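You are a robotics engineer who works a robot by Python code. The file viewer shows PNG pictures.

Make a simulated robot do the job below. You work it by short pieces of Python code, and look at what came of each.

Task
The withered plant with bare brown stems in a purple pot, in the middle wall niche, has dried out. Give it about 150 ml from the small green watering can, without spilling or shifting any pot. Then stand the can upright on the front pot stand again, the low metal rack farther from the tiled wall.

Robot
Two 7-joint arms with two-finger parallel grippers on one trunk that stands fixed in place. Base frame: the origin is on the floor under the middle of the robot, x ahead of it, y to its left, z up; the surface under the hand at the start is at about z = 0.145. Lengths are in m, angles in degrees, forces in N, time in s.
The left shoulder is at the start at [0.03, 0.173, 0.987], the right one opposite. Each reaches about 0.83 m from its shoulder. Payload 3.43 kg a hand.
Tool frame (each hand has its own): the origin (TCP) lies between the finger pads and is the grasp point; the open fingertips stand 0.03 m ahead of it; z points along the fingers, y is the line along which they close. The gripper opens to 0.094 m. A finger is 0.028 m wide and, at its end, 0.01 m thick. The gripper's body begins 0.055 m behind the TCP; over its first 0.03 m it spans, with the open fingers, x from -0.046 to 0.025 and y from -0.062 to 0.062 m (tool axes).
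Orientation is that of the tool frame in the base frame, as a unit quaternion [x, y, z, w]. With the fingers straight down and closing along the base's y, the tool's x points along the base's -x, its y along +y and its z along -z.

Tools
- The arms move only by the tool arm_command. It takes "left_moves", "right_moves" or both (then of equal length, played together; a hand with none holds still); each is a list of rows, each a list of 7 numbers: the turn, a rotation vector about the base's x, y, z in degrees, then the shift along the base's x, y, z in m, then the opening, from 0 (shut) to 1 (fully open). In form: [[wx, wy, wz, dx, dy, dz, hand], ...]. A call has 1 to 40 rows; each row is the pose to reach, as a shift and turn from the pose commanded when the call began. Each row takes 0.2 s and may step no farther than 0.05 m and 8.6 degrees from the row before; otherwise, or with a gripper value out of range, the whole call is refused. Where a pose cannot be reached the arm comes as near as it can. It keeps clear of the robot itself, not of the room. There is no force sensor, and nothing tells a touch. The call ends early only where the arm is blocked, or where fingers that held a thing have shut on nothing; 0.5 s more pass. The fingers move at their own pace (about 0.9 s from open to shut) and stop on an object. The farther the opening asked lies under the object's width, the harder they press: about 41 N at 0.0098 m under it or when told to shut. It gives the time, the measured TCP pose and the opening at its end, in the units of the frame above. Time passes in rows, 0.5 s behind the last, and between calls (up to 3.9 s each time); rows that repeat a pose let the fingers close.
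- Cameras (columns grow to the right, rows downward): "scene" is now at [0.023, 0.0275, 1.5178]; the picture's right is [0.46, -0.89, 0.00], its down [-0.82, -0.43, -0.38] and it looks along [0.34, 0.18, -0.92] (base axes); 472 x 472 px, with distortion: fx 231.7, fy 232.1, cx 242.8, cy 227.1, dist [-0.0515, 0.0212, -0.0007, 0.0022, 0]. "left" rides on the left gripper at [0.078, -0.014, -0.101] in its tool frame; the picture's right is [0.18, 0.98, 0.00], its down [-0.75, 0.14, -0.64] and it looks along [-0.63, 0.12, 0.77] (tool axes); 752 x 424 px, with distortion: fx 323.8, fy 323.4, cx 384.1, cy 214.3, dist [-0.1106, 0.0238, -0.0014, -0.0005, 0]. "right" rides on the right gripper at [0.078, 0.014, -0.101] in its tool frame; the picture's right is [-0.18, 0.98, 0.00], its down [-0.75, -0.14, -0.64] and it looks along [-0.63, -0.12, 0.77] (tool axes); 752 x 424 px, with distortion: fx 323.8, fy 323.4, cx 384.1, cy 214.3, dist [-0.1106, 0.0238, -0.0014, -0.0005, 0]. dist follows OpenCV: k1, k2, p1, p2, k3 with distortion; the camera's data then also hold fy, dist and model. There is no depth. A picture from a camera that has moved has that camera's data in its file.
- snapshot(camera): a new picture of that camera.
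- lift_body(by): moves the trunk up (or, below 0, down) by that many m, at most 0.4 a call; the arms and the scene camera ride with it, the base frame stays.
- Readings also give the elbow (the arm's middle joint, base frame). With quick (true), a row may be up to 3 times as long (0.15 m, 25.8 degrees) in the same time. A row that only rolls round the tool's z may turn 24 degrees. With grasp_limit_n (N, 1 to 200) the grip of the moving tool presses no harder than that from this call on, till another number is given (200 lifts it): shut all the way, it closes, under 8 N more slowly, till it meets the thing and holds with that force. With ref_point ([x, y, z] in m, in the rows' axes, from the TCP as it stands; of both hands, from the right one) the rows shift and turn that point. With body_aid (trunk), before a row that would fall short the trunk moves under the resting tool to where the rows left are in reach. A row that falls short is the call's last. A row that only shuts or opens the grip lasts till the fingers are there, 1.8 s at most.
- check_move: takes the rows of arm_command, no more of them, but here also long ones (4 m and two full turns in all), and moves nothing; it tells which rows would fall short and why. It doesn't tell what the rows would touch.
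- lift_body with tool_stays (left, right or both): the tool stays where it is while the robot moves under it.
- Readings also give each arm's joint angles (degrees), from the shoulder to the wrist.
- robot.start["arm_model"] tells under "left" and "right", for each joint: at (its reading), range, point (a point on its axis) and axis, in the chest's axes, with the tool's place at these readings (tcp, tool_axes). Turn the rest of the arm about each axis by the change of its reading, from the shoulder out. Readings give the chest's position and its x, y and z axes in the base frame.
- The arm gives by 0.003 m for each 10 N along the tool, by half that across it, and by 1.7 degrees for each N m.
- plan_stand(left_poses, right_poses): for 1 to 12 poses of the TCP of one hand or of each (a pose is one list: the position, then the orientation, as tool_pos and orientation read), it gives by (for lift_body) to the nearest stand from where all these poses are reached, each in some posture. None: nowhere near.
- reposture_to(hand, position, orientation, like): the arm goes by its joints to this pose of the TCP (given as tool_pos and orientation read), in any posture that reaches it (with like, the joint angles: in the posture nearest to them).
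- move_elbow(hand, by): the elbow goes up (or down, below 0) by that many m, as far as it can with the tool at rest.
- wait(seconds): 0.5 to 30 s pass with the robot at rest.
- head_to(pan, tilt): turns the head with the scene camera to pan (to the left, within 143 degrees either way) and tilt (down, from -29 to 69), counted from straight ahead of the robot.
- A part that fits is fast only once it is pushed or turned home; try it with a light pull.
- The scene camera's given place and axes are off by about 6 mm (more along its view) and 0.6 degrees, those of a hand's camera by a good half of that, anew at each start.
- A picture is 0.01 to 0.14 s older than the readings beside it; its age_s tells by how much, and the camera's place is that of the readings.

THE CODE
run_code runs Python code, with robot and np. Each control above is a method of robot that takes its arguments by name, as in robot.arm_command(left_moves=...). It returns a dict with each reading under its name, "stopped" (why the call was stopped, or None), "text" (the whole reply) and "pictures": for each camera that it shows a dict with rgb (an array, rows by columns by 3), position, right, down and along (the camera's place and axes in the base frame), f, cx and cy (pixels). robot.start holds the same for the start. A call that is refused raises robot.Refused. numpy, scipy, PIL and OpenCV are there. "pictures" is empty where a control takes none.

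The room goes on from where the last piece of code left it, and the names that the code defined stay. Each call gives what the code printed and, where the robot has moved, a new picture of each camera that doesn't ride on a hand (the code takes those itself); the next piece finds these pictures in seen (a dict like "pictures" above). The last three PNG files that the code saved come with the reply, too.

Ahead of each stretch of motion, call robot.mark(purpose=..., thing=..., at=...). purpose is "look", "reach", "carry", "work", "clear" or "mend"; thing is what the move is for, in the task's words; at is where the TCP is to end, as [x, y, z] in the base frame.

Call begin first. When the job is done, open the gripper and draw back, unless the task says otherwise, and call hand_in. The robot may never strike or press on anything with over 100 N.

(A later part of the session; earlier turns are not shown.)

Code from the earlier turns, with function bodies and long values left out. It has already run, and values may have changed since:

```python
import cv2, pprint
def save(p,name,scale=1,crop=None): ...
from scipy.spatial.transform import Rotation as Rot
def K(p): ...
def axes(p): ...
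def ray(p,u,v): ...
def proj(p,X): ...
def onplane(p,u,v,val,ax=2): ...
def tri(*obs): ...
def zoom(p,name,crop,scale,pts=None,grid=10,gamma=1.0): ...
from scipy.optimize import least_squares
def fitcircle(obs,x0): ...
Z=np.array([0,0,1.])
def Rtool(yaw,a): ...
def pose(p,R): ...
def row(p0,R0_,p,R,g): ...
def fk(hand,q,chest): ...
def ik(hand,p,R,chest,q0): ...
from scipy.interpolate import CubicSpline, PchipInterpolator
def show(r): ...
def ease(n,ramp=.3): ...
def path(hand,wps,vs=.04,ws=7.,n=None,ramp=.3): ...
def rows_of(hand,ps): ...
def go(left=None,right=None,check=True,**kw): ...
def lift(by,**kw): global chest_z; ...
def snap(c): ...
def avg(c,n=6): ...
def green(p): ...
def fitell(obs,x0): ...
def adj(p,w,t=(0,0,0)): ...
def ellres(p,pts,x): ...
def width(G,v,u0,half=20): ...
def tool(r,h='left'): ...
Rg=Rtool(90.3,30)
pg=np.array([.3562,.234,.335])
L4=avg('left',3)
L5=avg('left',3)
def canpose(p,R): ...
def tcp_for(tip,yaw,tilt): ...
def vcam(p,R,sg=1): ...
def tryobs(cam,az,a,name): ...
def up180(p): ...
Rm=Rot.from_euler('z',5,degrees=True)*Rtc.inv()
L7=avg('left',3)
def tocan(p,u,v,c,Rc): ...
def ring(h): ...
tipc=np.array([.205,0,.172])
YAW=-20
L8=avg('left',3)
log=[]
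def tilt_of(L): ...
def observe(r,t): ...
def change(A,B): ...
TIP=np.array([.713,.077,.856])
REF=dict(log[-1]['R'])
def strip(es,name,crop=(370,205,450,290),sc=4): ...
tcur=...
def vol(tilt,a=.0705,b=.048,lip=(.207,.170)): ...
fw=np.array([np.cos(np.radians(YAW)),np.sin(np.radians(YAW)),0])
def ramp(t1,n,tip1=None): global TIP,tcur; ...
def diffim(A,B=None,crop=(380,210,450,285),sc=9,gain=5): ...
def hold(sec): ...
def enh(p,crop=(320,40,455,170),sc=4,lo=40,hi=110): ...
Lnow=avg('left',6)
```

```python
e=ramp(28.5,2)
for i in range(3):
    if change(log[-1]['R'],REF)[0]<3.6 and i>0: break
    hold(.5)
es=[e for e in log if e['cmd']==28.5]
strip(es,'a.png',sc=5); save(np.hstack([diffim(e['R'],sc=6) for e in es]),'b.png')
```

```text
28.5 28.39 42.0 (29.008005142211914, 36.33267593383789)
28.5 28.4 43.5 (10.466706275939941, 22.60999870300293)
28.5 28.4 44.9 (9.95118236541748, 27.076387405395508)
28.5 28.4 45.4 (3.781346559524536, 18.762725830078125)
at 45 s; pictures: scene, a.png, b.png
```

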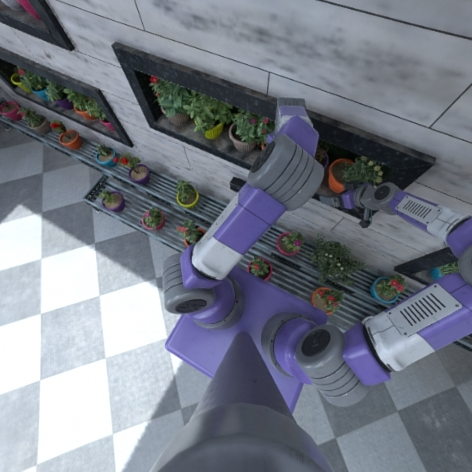

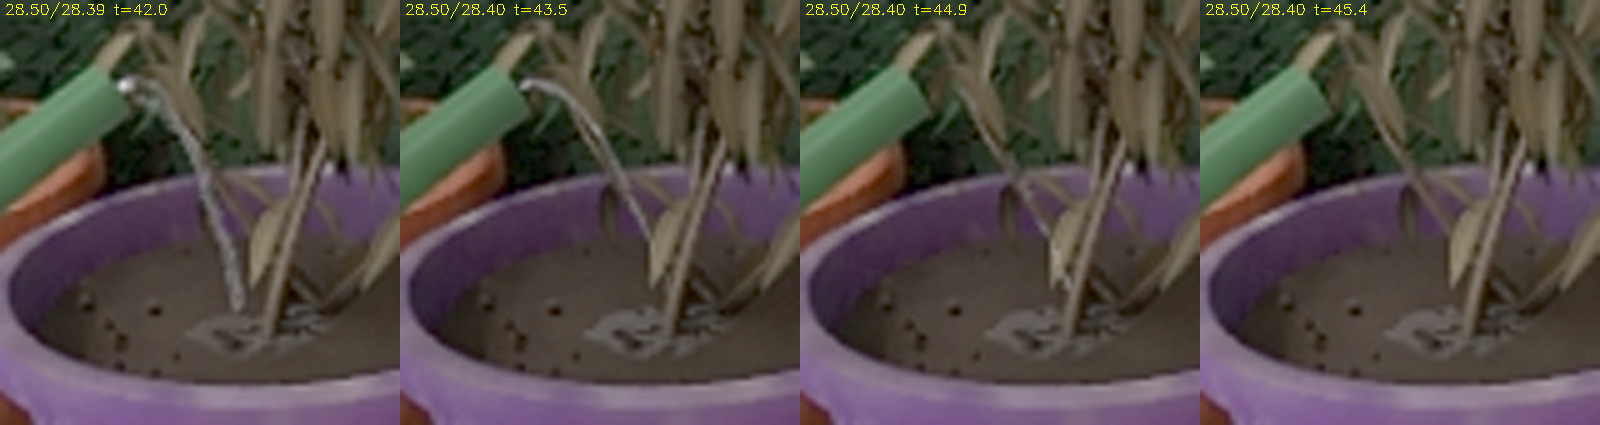

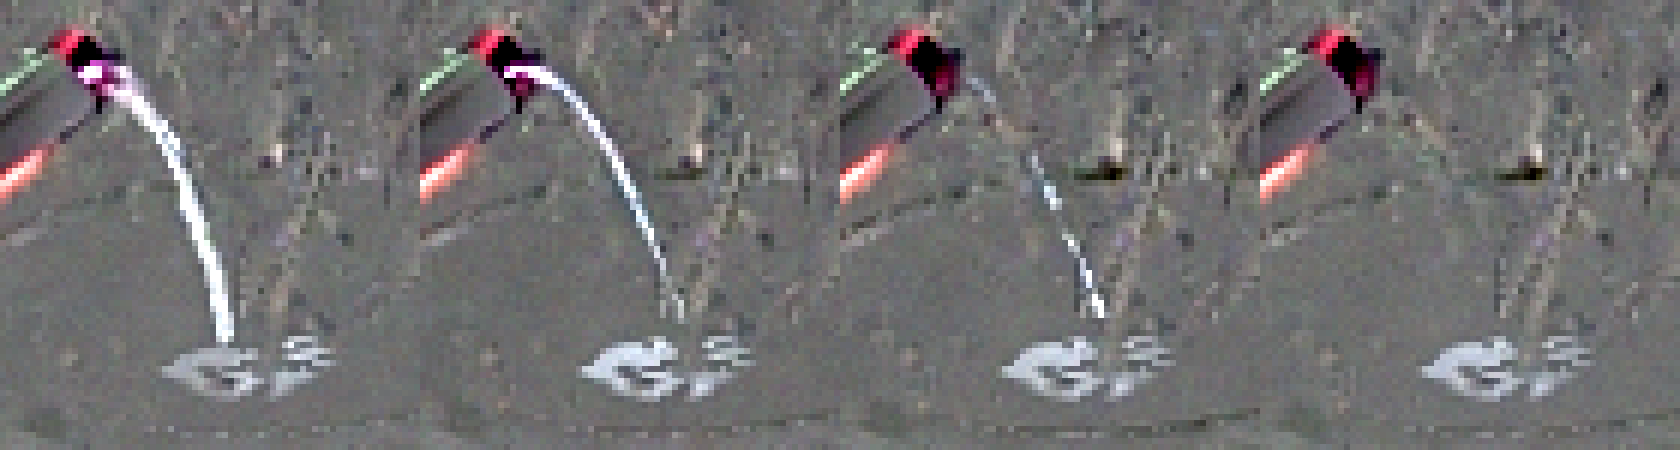

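```python
from scipy.ndimage import map_coordinates
def edge(G,p0,p1,n=200):
    t=np.linspace(0,1,n); u=p0[0]+(p1[0]-p0[0])*t; v=p0[1]+(p1[1]-p0[1])*t
    g=map_coordinates(G,[v,u],order=1); m=(g[:20].mean()+g[-20:].mean())/2; i=np.argmax((g-m)*(g[-20:].mean()-m)>0)
    return np.array([u[i],v[i]])
def slip(L):
    G=green(L); return np.mean([edge(G,(u,18),(u+4,40))[1] for u in (362,366,370)]), np.mean([edge(G,(u,75),(u-4,52))[1] for u in (364,366)])
sift=cv2.SIFT_create(4000,contrastThreshold=.02)
def canshift(A,B):
    a=green(A).astype(np.float32)[10:200,295:460]; b=green(B).astype(np.float32)[10:200,295:460]
    m=np.zeros(a.shape,np.uint8); cv2.ellipse(m,(90,118),(62,92),8,0,360,1,-1)
    W=np.eye(2,3,dtype=np.float32); _,W=cv2.findTransformECC(b,a,W,cv2.MOTION_TRANSLATION,(3,100,1e-6),m,3); return W[:,2].round(2)
for e in log:
    if e['clock']<0: continue
    c,Rc=canpose(*tool(e['rd'])); P=e['R']; G=green(P)
    # bottom silhouette at rear, underside of spout near the tip
    def off(pc,dv):
        uv=proj(P,c+Rc.apply(pc))[0]; return (edge(G,uv+[0,dv],uv-[0,dv])-uv)[1]
    o1=np.mean([off([.072*np.cos(a),.05*np.sin(a),0],7) for a in np.radians([215,225,235,245])])
    o2=np.mean([off([x,0,z],6) for x,z in ((.1675,.1088),(.173,.116),(.178,.122))])
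    print(e['cmd'],round(e['tilt'],2),round(o1,2),round(o2,2),'tilt corr',round((o2-o1)*.25,2),canshift(e['L'],L8))
es=[e for e in log if e['cmd']==28.5]
save(np.hstack([diffim(e['R'],log[-1]['R'],crop=(388,215,432,275),sc=12,gain=2) for e in es[:3]]),'a.png')
strip(es,'b.png',crop=(388,215,432,275),sc=10)
```

```text
20.0 20.0 3.45 -0.43 tilt corr -0.97 [-0.    0.05]
21.0 20.86 0.88 -2.24 tilt corr -0.78 [-0.05  0.09]
22.0 21.83 2.8 -0.39 tilt corr -0.8 [-0.05  0.08]
22.75 22.77 2.15 -0.81 tilt corr -0.74 [-0.02  0.15]
23.5 23.64 1.78 -0.41 tilt corr -0.55 [-0.09  0.22]
24.25 24.03 3.38 -1.82 tilt corr -1.3 [-0.03  0.17]
25.0 25.26 2.99 -1.46 tilt corr -1.11 [-0.01  0.17]
25.5 25.63 1.42 -1.66 tilt corr -0.77 [-0.03  0.11]
26.0 25.95 3.34 -0.23 tilt corr -0.89 [-0.02  0.08]
26.5 26.48 0.14 -1.9 tilt corr -0.51 [-0.03  0.12]
27.5 27.58 2.34 -0.67 tilt corr -0.75 [-0.02  0.12]
27.5 27.59 2.13 -1.02 tilt corr -0.79 [-0.01  0.13]
27.5 27.59 2.11 -1.02 tilt corr -0.78 [-0.02  0.16]
27.5 27.59 2.13 -1.08 tilt corr -0.8 [-0.03  0.16]
27.5 27.59 2.2 -1.02 tilt corr -0.8 [-0.03  0.15]
28.5 28.39 1.9 -1.06 tilt corr -0.74 [-0.01  0.12]
28.5 28.4 1.93 -1.3 tilt corr -0.81 [-0.03  0.13]
28.5 28.4 1.76 -1.42 tilt corr -0.79 [-0.03  0.15]
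28.5 28.4 1.67 -1.36 tilt corr -0.76 [-0.06  0.14]
at 45 s; pictures: a.png, b.png
```

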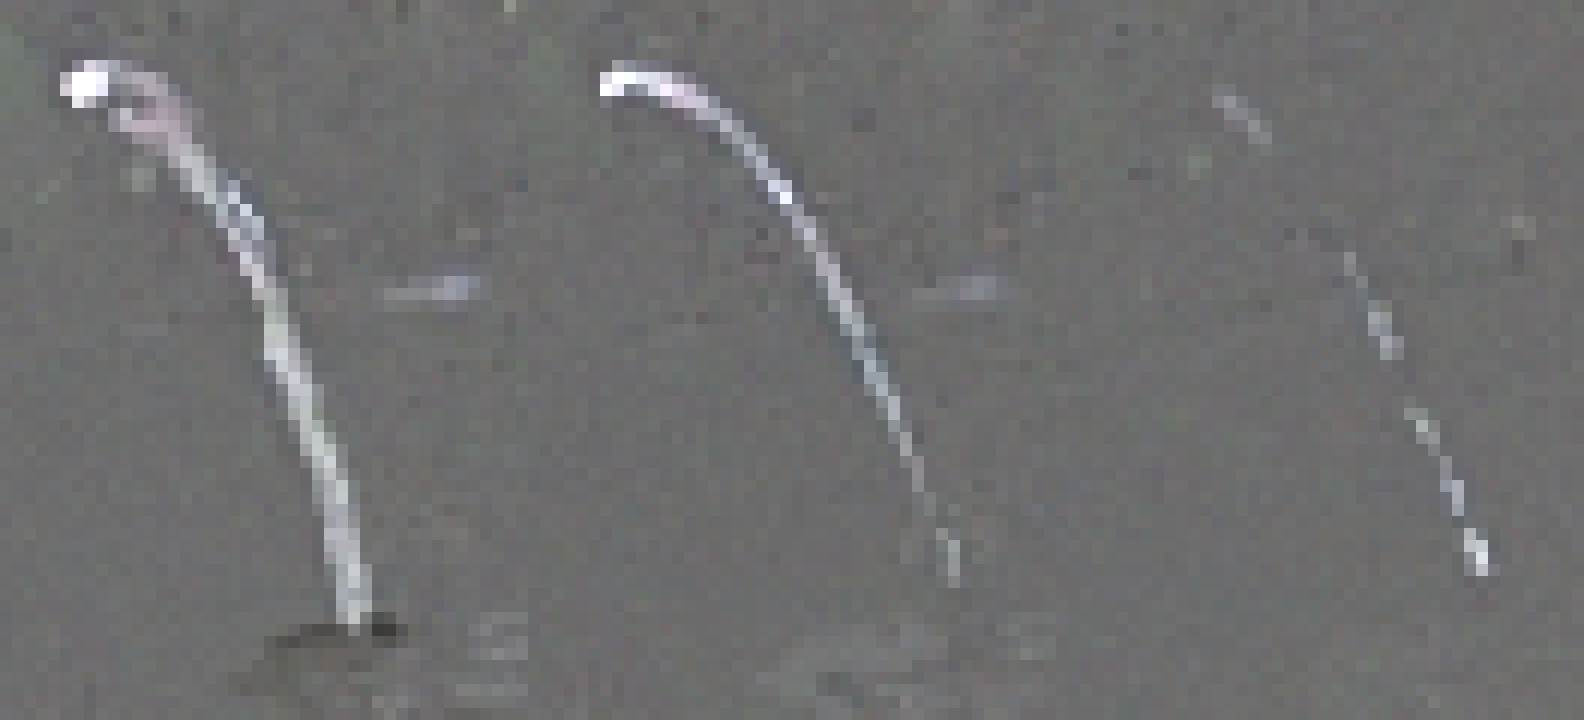

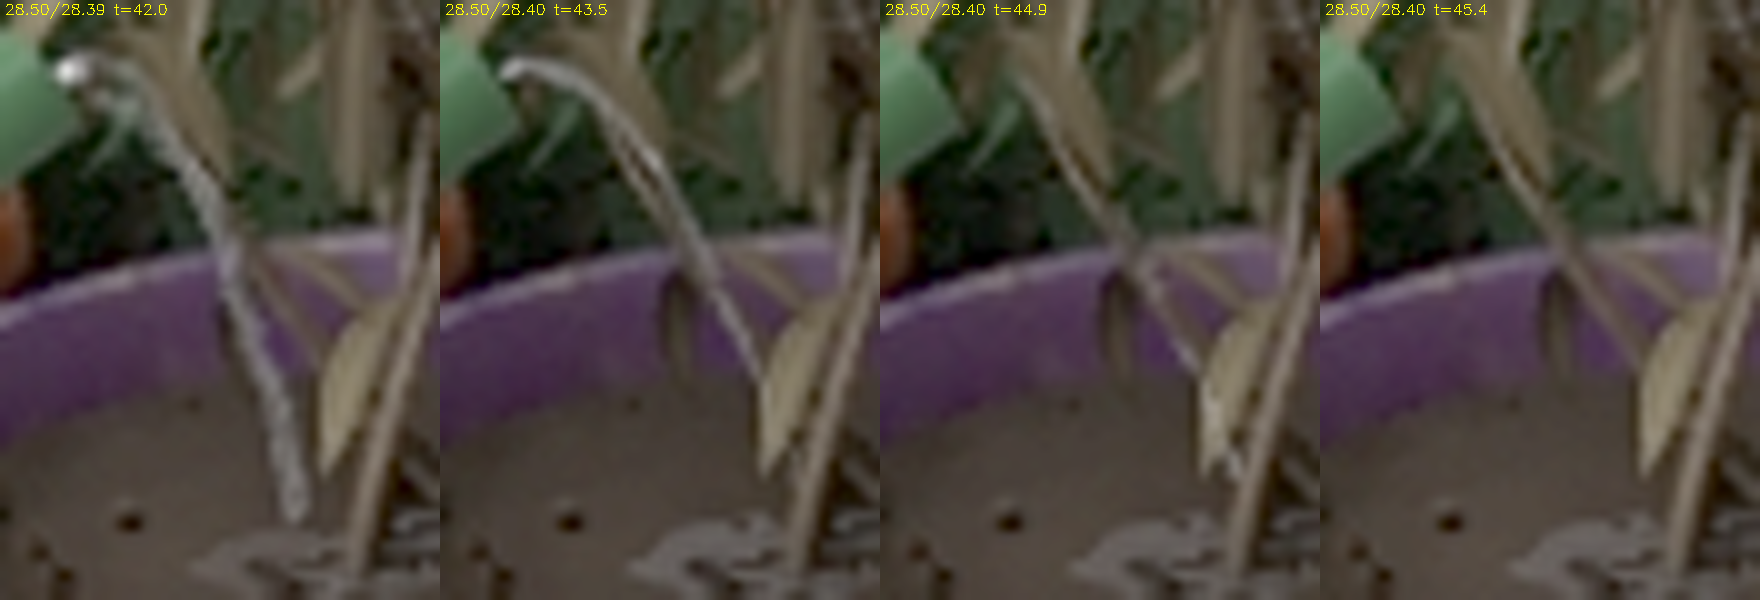

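```python
BG=log[-1]['R']
def series(t1,n,maxn=22):
    global tcur
    r=go(left=[(*tcp_for(TIP,YAW,tcur+(t1-tcur)*k),0.) for k in np.arange(1,n+1)/n],check=False); tcur=t1
    fr=[]; same=0
    for i in range(maxn):
        P=up180(snap('right')); fr.append(P)
        if i:
            d=cv2.GaussianBlur(P['rgb'].astype(np.float32)-fr[-2]['rgb'],(0,0),1.)[215:280,390:440]
            same=same+1 if np.abs(d).mean(2).max()<3 else 0
            if same>=2: break
    t0=r['clock']; e=hold(.5); print('frames',len(fr),t0,e['clock'],[p['age_s'] for p in fr]); return fr,t0,e['clock']-.5
def sheet(fr,name,bg):
    ims=[diffim(P,bg,crop=(388,215,448,282),sc=5,gain=2) for P in fr]
    while len(ims)%6: ims.append(ims[0]*0)
    save(np.vstack([np.hstack(ims[i:i+6]) for i in range(0,len(ims),6)]),name)
def truetilt(e):
    c,Rc=canpose(*tool(e['rd'])); P=e['R']; G=green(P)
    def off(pc,dv):
        uv=proj(P,c+Rc.apply(pc))[0]; return (edge(G,uv+[0,dv],uv-[0,dv])-uv)[1]
    o1=np.mean([off([.072*np.cos(a),.05*np.sin(a),0],7) for a in np.radians([215,225,235,245])])
    o2=np.mean([off([x,0,z],6) for x,z in ((.1675,.1088),(.173,.116),(.178,.122))])
    return round(e['tilt']+(o2-o1)*.25+.77,2)
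F4=series(29.4,2); print(truetilt(log[-1])); sheet(F4[0],'a.png',BG); zoom(log[-1]['R'],'b.png',(350,200,480,300),8,gamma=.6)
```

```text
29.4 29.37 52.1 (21.539947509765625, 55.305667877197266)
frames 22 46.2 52.1 [0.037, 0.022, 0.043, 0.041, 0.035, 0.033, 0.031, 0.019, 0.03, 0.024, 0.032, 0.043, 0.018, 0.026, 0.021, 0.019, 0.049, 0.047, 0.019, 0.05, 0.024, 0.019]
29.75
at 53 s; pictures: scene, a.png, b.png
```

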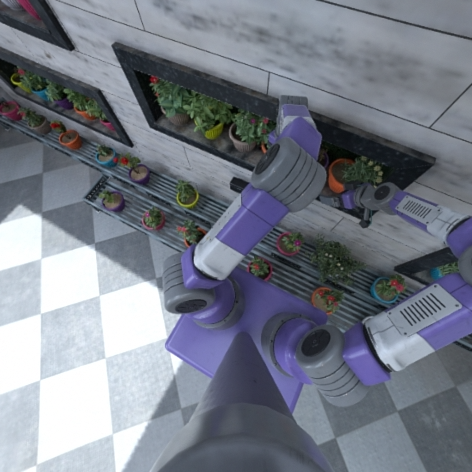

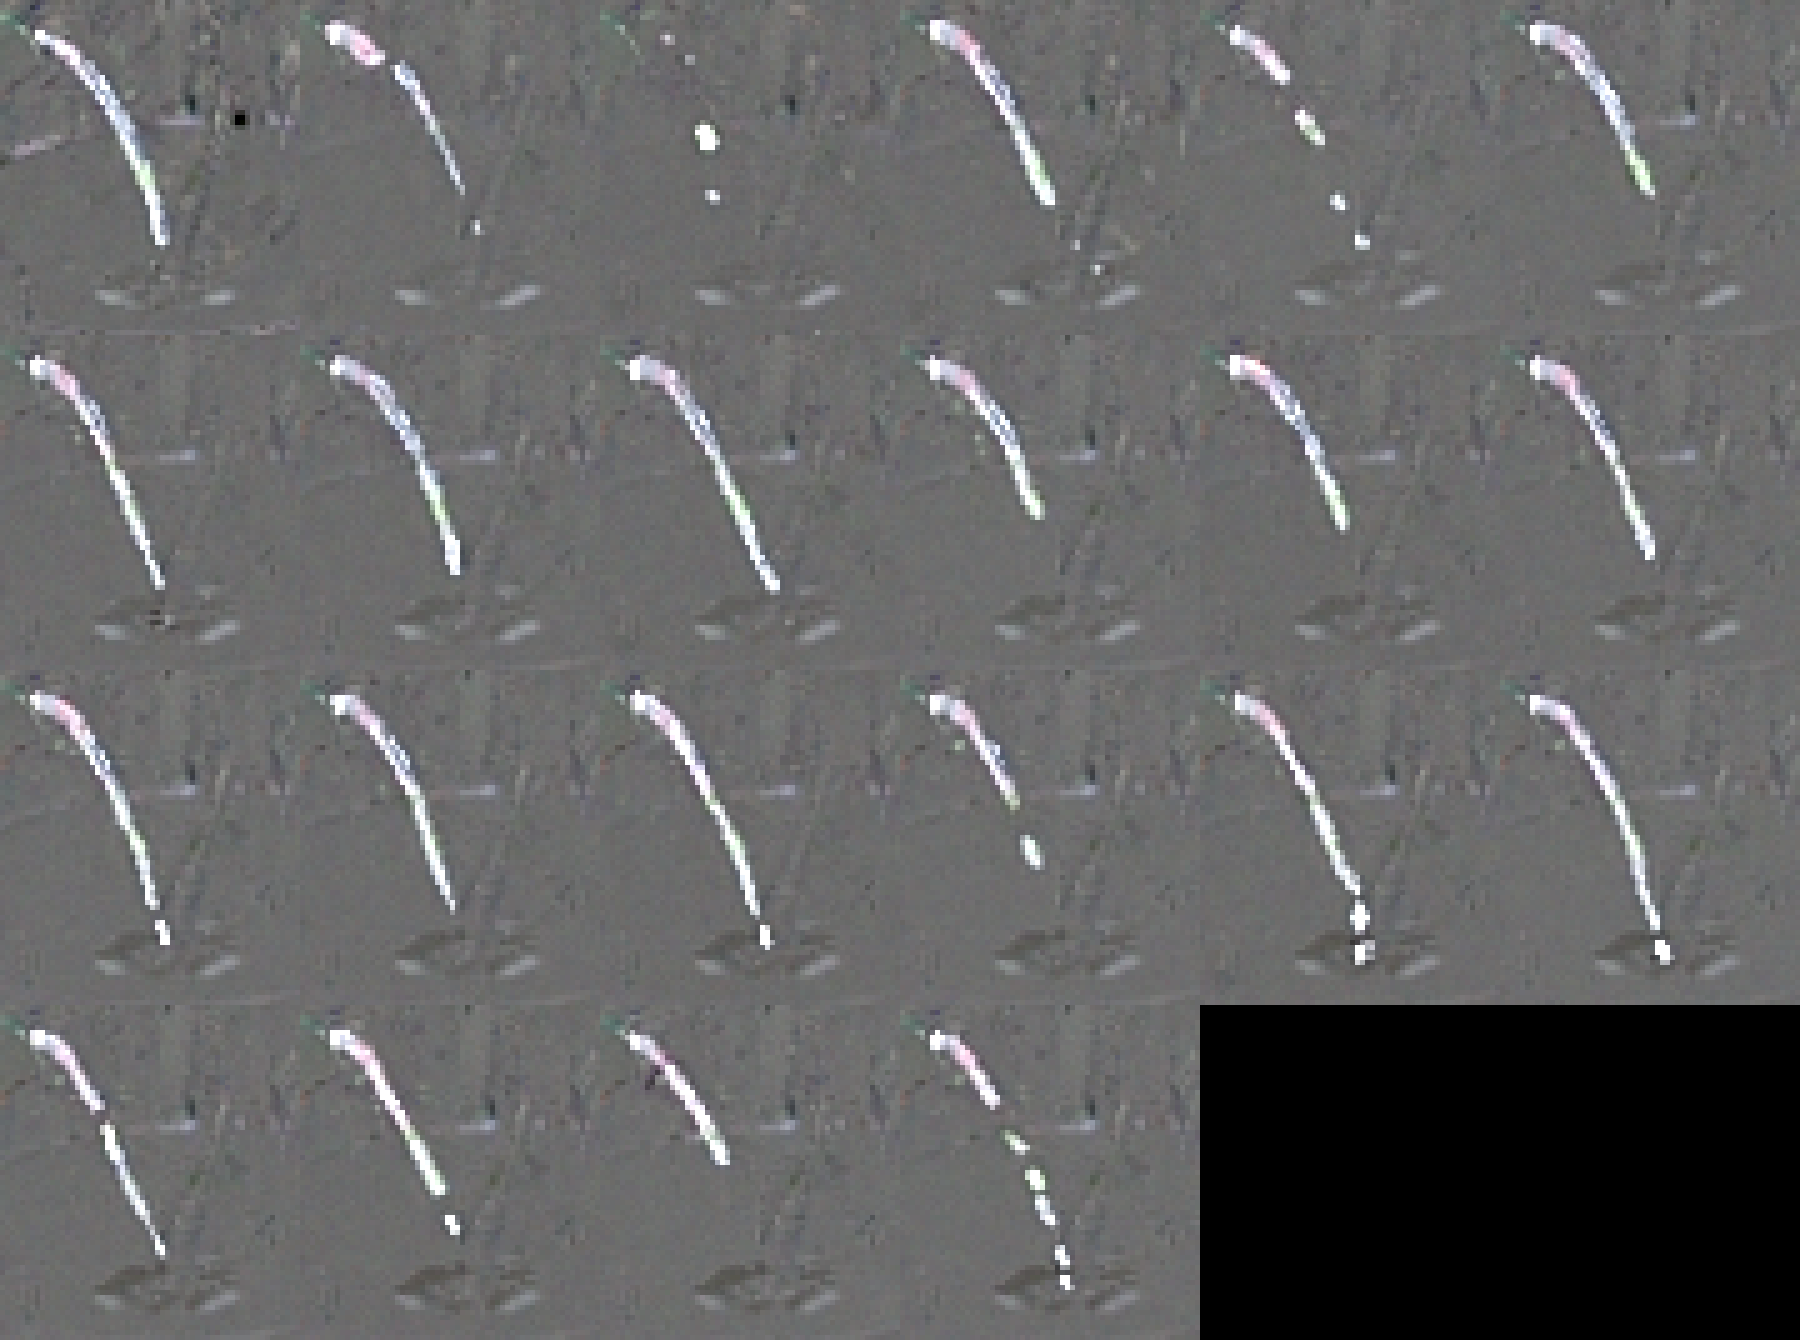

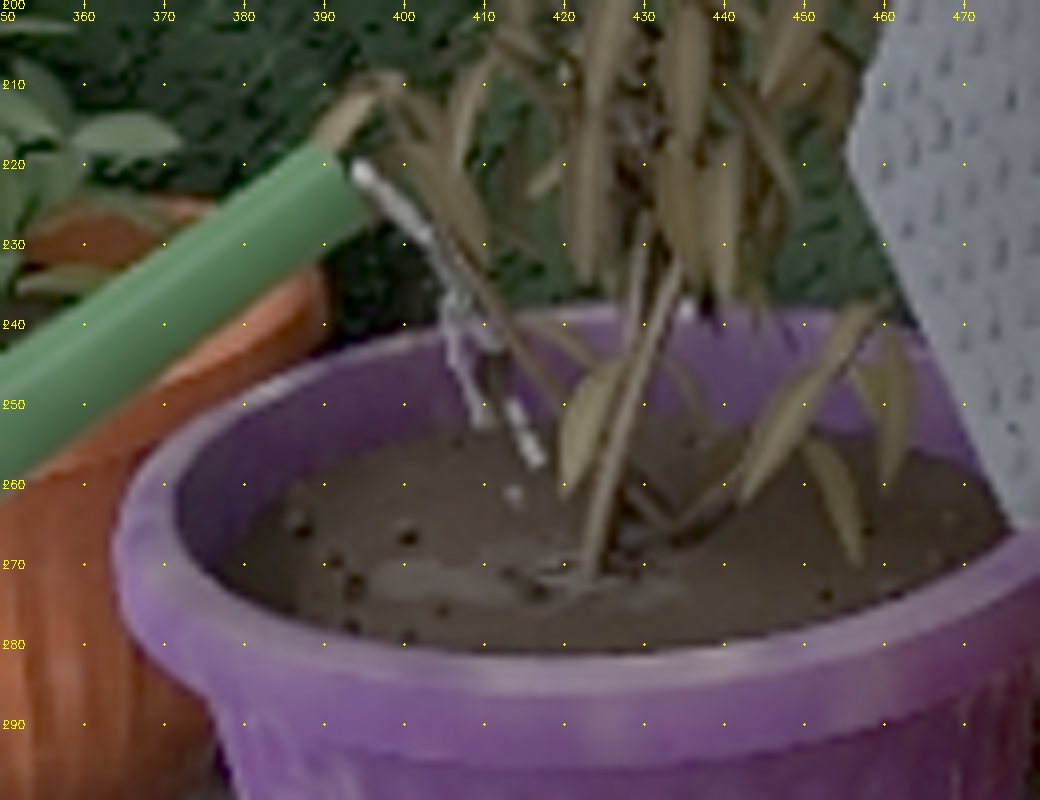

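```python
tail=[up180(snap('right')) for i in range(3)]
def silfit(E0,P):
    c,Rc=canpose(*tool(E0['rd'])); P0=E0['R']
    G0=cv2.GaussianBlur(green(P0).astype(np.float32),(0,0),1.2); G=cv2.GaussianBlur(green(P).astype(np.float32),(0,0),1.2)
    gm=np.hypot(*np.gradient(G0)); m=np.zeros(G0.shape,np.uint8)
    for poly in ([(35,165),(95,165),(110,205),(80,250),(60,345),(40,345)],[(60,335),(80,352),(160,365),(160,378),(125,378),(70,352)],[(270,315),(365,250),(372,256),(275,325)],[(228,325),(265,310),(270,325),(235,350)]):
        cv2.fillPoly(m,[np.array(poly)],1)
    vv,uu=np.nonzero((gm>.03)&(m>0)); X=np.array([tocan(P0,u,v,c,Rc) for u,v in zip(uu,vv)]); g0=G0[vv,uu]
    return X,g0,c,Rc,P0
E0=[e for e in log if e['cmd']==28.5][-1]; SX,Sg,Sc,SRc,SP=silfit(E0,E0['R'])
def fit_tilt(P,guess):
    G=cv2.GaussianBlur(green(P).astype(np.float32),(0,0),1.2)
    def res(x):
        Y=Rot.from_euler('y',x[0],degrees=True).apply(SX-tipc)+tipc+np.array([x[1],0,x[2]])/1000
        uv=proj(SP,Sc+SRc.apply(Y)); return map_coordinates(G,[uv[:,1],uv[:,0]],order=1)-Sg
    best=min((least_squares(res,[guess-28.4+.01,dx,dz],loss='soft_l1',f_scale=.03,diff_step=None,x_scale=1,jac=lambda x:np.array([(res(x+d)-res(x-d))/.1 for d in np.eye(3)*.05]).T) for dx,dz in ((.1,.1),(4,5))),key=lambda o:o.cost)
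    return np.round(best.x+[28.4,0,0],2),round(best.cost,3)
for e in log[7:]: print(e['cmd'],round(e['tilt'],2),fit_tilt(e['R'],e['tilt']))
sheet(tail,'a.png',BG)
save(np.hstack([diffim(F4[0][i],BG,crop=(388,215,428,275),sc=11,gain=1.3) for i in (7,12,17,20)]),'b.png')
```

```text
25.5 25.63 (array([25.57,  3.04,  4.56]), np.float64(1.812))
26.0 25.95 (array([25.97,  3.46,  5.58]), np.float64(1.429))
26.5 26.48 (array([26.46,  3.87,  5.07]), np.float64(1.389))
26.5 26.48 (array([26.46,  3.88,  5.08]), np.float64(1.373))
27.5 27.58 (array([27.57, -0.56, -1.15]), np.float64(1.265))
27.5 27.59 (array([27.51, -0.81, -0.77]), np.float64(1.298))
27.5 27.59 (array([27.5 , -0.82, -0.75]), np.float64(1.236))
27.5 27.59 (array([27.51, -0.81, -0.77]), np.float64(1.235))
27.5 27.59 (array([27.51, -0.81, -0.77]), np.float64(1.24))
28.5 28.39 (array([ 2.842e+01,  2.100e-01, -1.000e-02]), np.float64(0.286))
28.5 28.4 (array([28.41,  0.05, -0.07]), np.float64(0.127))
28.5 28.4 (array([ 2.839e+01, -1.000e-02,  2.000e-02]), np.float64(0.089))
28.5 28.4 (array([28.4,  0. , -0. ]), np.float64(0.014))
29.4 29.37 (array([29.33,  0.26,  0.77]), np.float64(1.109))
at 56 s; pictures: a.png, b.png
```

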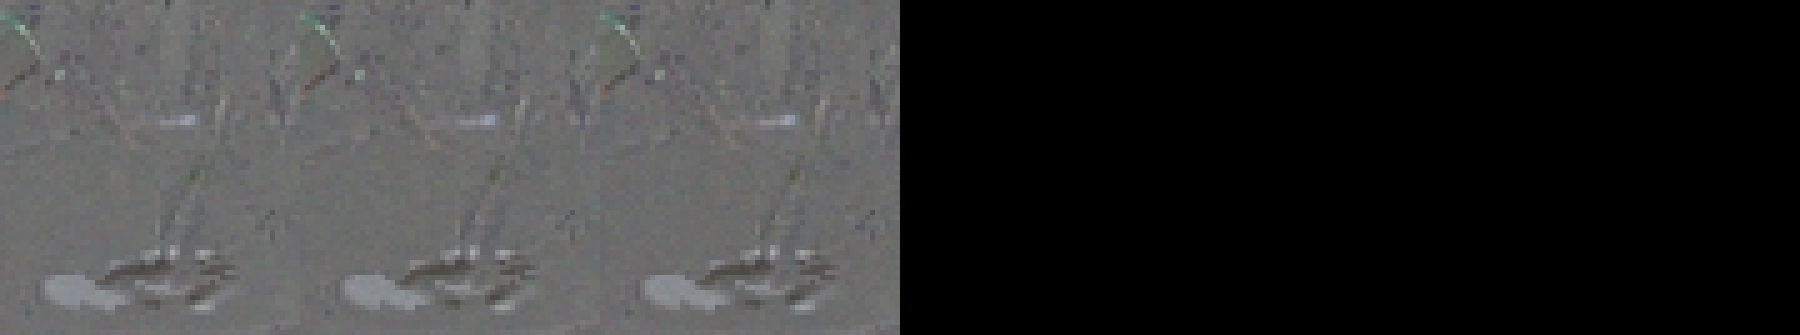

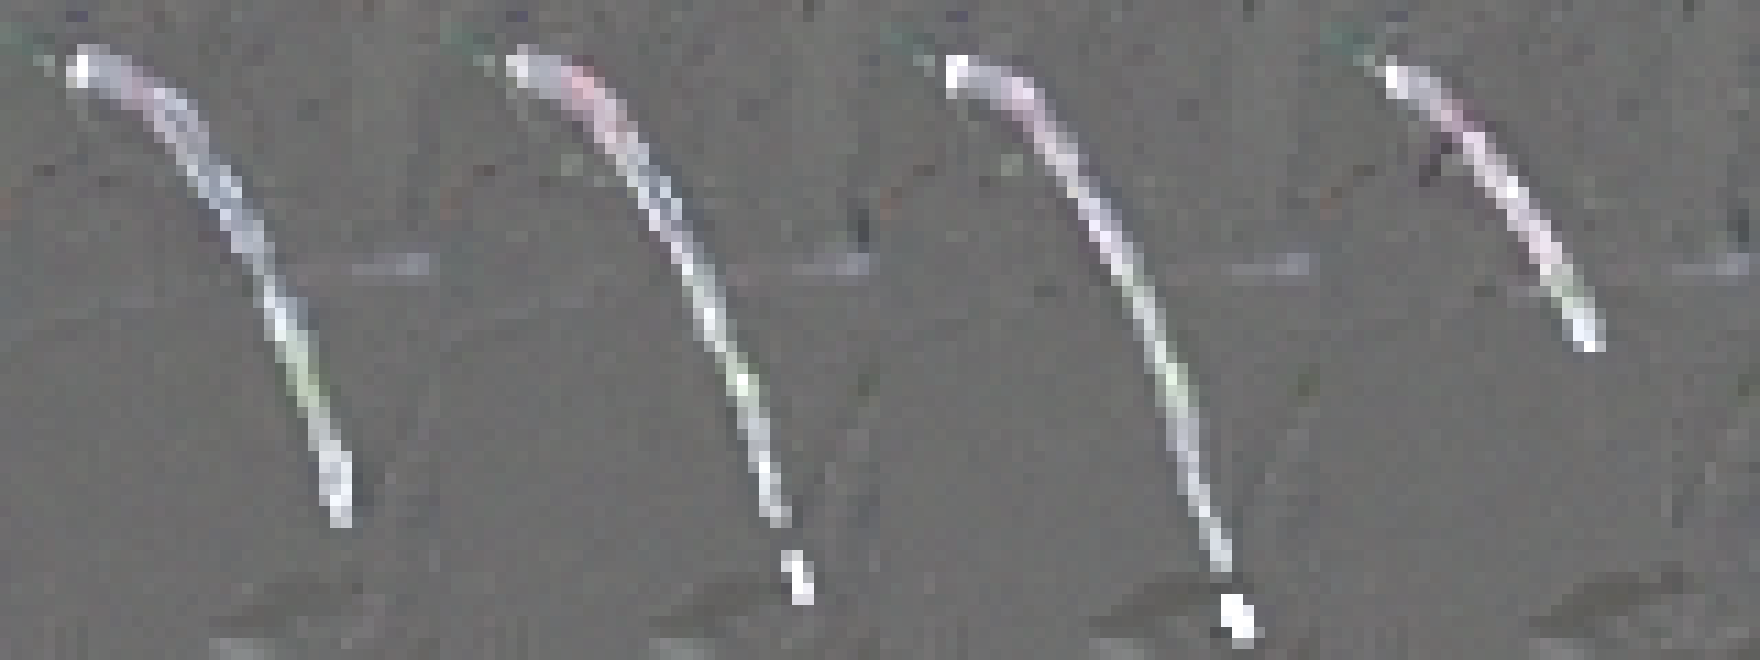

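```python
BG2=dict(tail[-1]); BG2['rgb']=np.mean([p['rgb'] for p in tail],0)
t1=31.15
r=go(left=[(*tcp_for(TIP+.003*fw*k,YAW,tcur+(t1-tcur)*k),0.) for k in ease(7,.4)],check=False); tcur=t1; TIP=TIP+.003*fw
t0=r['clock']; fr=[]; same=0
for i in range(70):
    P=up180(snap('right')); fr.append(P)
    if i:
        d=cv2.GaussianBlur(P['rgb'].astype(np.float32)-fr[-2]['rgb'],(0,0),1.)[215:280,390:440]
        same=same+1 if np.abs(d).mean(2).max()<3 else 0
        if same>=2: break
e=observe(r,tcur); F5=(fr,t0); print(t0,len(fr),e['tilt'],fit_tilt(e['R'],31.1))
sheet(fr[::3],'a.png',BG2); zoom(e['R'],'b.png',(320,180,500,360),7,gamma=.6)
```

```text
57.6 70 30.950423530684073 (array([31.09,  2.34,  1.69]), np.float64(2.319))
at 72 s; pictures: scene, a.png, b.png
```

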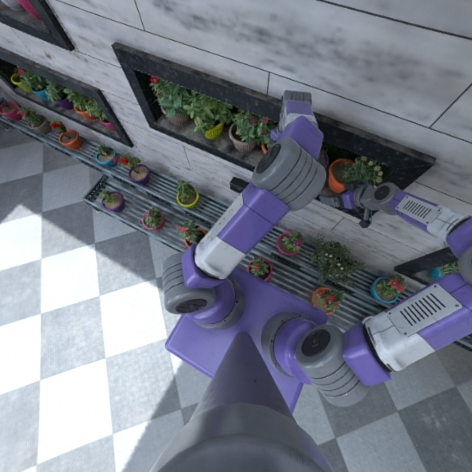

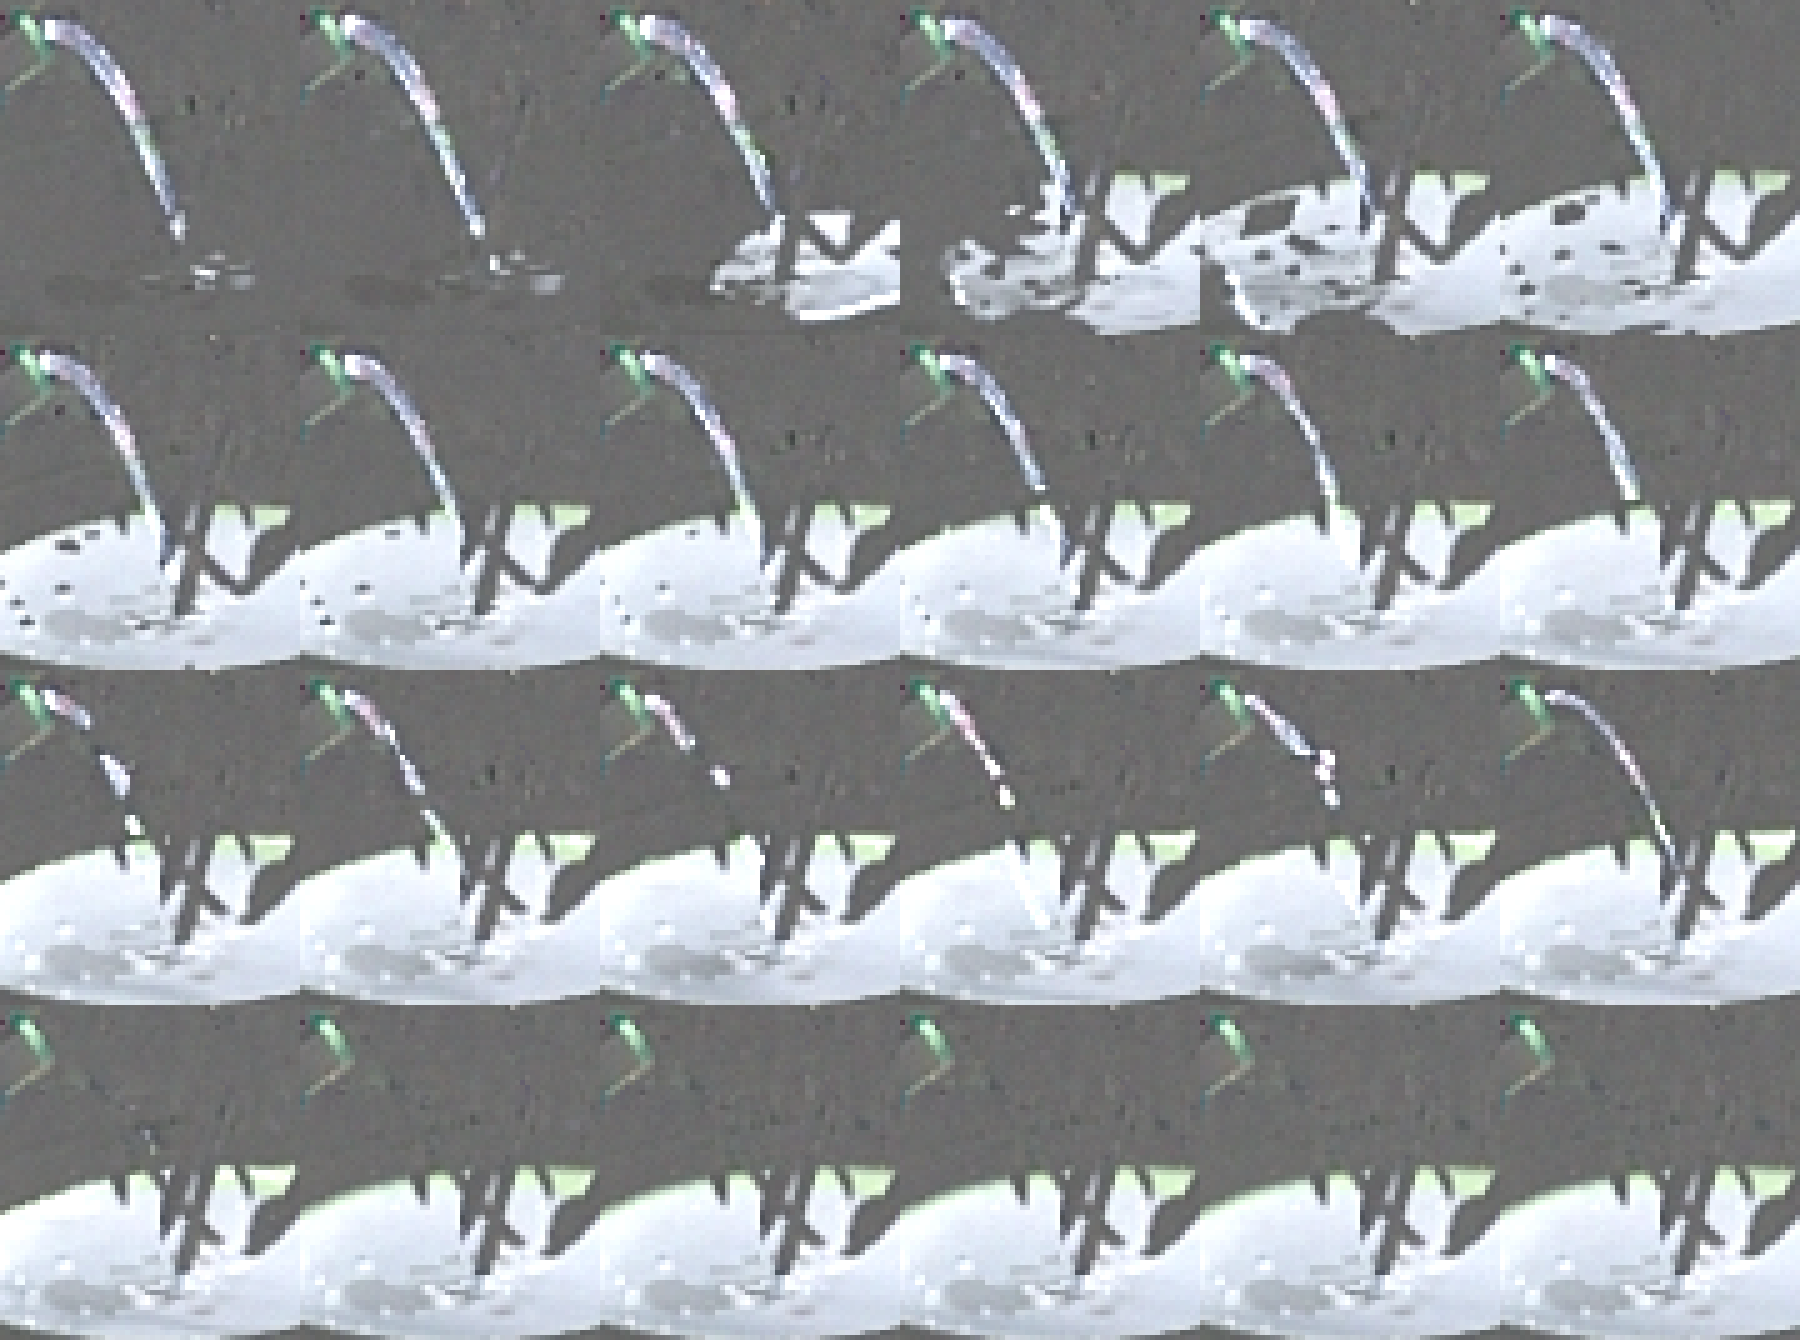

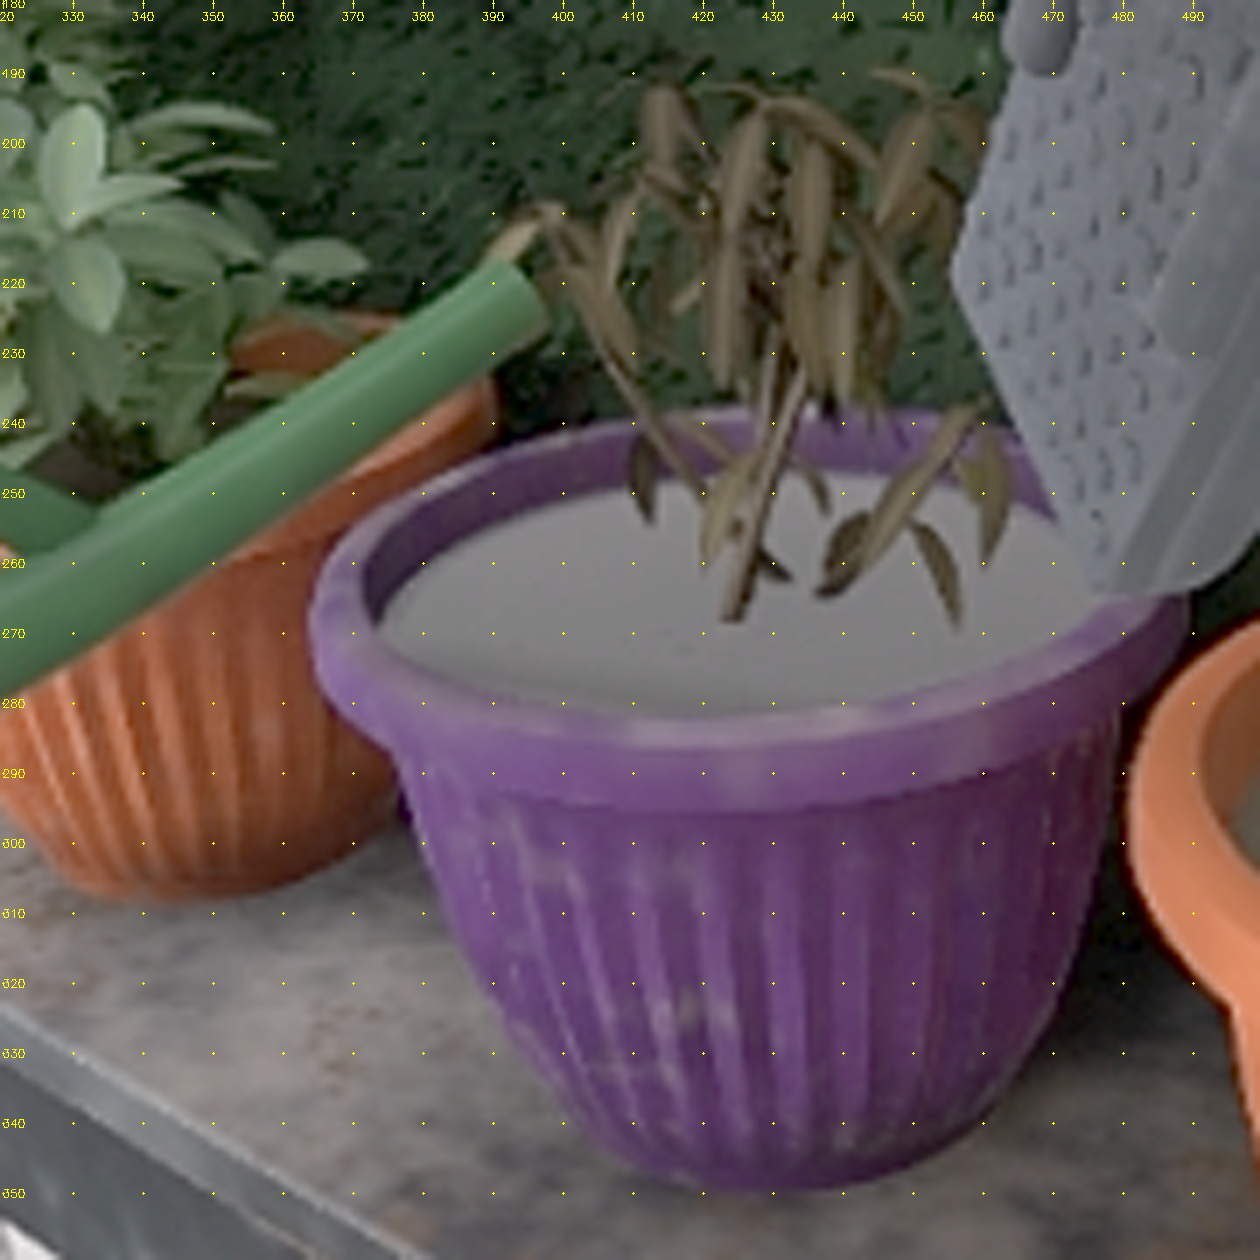

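```python
Pn=up180(avg('right',3))
def lvl(P,pts):
    def res(x): return [np.hypot(*(onplane(P,u,v,x[0])[:2]-[.7428,.0634]))-x[1] for u,v in pts]
    return least_squares(res,[.79,.06]).x.round(4)
def faredge(P):
    a=P['rgb'].astype(float); Gp=(a[...,2]-a[...,1])/(a.sum(2)+10)
    return [edge(Gp,(u,v0),(u,v1)) for u,v0,v1 in ((382,254,268),(386,251.5,264),(391,249,262),(398,247,259),(404,245,258),(441,243,256),(444,243,255))]
w=faredge(Pn); so=faredge(REF); print(np.round(w,1).tolist(),np.round(so,1).tolist())
for rw,rs in((.061,.0595),(.061,.061)):
    zs=[]
    for P,pts,rad in((Pn,w,rw),(REF,so,rs)):
        zs.append(np.mean([least_squares(lambda z:[np.hypot(*(onplane(P,u,v,z[0])[:2]-[.7428,.0634]))-rad],[.785]).x[0] for u,v in pts[2:]]))
    print(np.round(zs,4),'pool ml',round((zs[0]-zs[1])*np.pi*rw*rs*1e6))
print('geometric',vol(28.4)-vol(31.05),'+ about 15 in the first trickles; last step',vol(29.33)-vol(31.05))
zoom(Pn,'a.png',(0,100,752,424),2,grid=0,gamma=.6); print(r['left_joint angles'])
```

```text
[[382.0, 258.7], [386.0, 256.6], [391.0, 254.0], [398.0, 251.5], [404.0, 249.6], [441.0, 248.9], [444.0, 249.9]] [[382.0, 263.7], [386.0, 260.5], [391.0, 257.5], [398.0, 255.3], [404.0, 253.3], [441.0, 253.0], [444.0, 252.6]]
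[0.7936 0.789 ] pool ml 53
[0.7936 0.7883] pool ml 62
geometric 134.57077787861408 + about 15 in the first trickles; last step 88.25783914362262
[-44.1, 58.6, -66.5, 83.1, -145.6, -66.7, -40.6]
at 72 s; pictures: a.png
```

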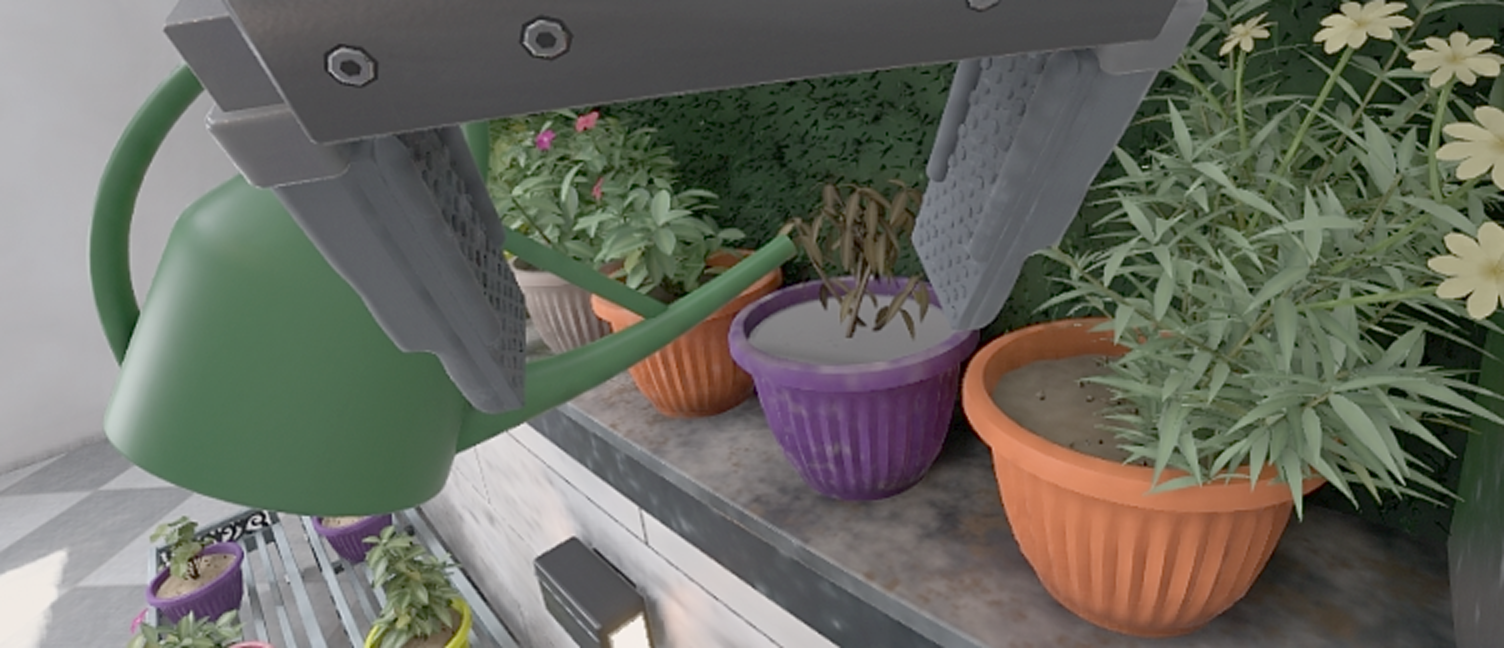

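```python
tips=np.array([TIP,[.709,.078,.862],[.69,.086,.876],[.635,.11,.878]]); tl=np.array([tcur,23,13,3.]); T=np.array([0,.28,.6,1])
sp=PchipInterpolator(T,np.c_[tips,tl])
ps=[(*tcp_for(sp(k)[:3],YAW,sp(k)[3]),0.) for k in ease(20,.35)]
rest=[([.39,.2,.885],Rm,0.),([.372,.21,.80],Rg,0.),([.366,.222,.60],Rg,0.),(pg+Z*.18,Rg,0.)]
print(robot.check_move(left_moves=rows_of('left',ps+rest))['text'])
robot.mark(purpose='carry',thing='small green watering can',at=[float(v) for v in ps[-1][0]])
r=go(left=ps); show(r); rd9=r
R9=up180(avg('right',2)); S9=avg('scene',10); L9=avg('left',2)
zoom(R9,'a.png',(0,0,752,424),2,grid=0,gamma=.6); zoom(S9,'b.png',(230,120,350,235),9,gamma=.7); print(canshift(L9,L8))
```

```text
every row is in reach
stopped None
clock 76.4
left_tool_pos [0.4109, 0.1915, 0.9092]
left_orientation [0.957, -0.174, 0.23, 0.038]
left_grip_width 0.022
left_joint angles [14.4, 22.3, 6.3, 136.7, -126.1, 9.5, -89.5]
left_elbow [0.1808, 0.3036, 1.3437]
right_tool_pos [0.5371, -0.0791, 0.9223]
right_orientation [-0.443, 0.836, 0.154, 0.285]
right_grip_width 0.0939
right_joint angles [20.2, 43.1, 25.1, 104.4, -12.5, 15.9, -52.3]
right_elbow [0.2615, -0.3114, 1.264]
left joints allow a turn about the tool's z of [120.0, -300.0]
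trunk travel left (down, up) [-0.204, 0.206]
chest position [0.0004, 0.0003, 1.0877]
head pan, tilt [27.5, 67.6]
[-0.15  0.22]
at 76 s; pictures: scene, a.png, b.png
```

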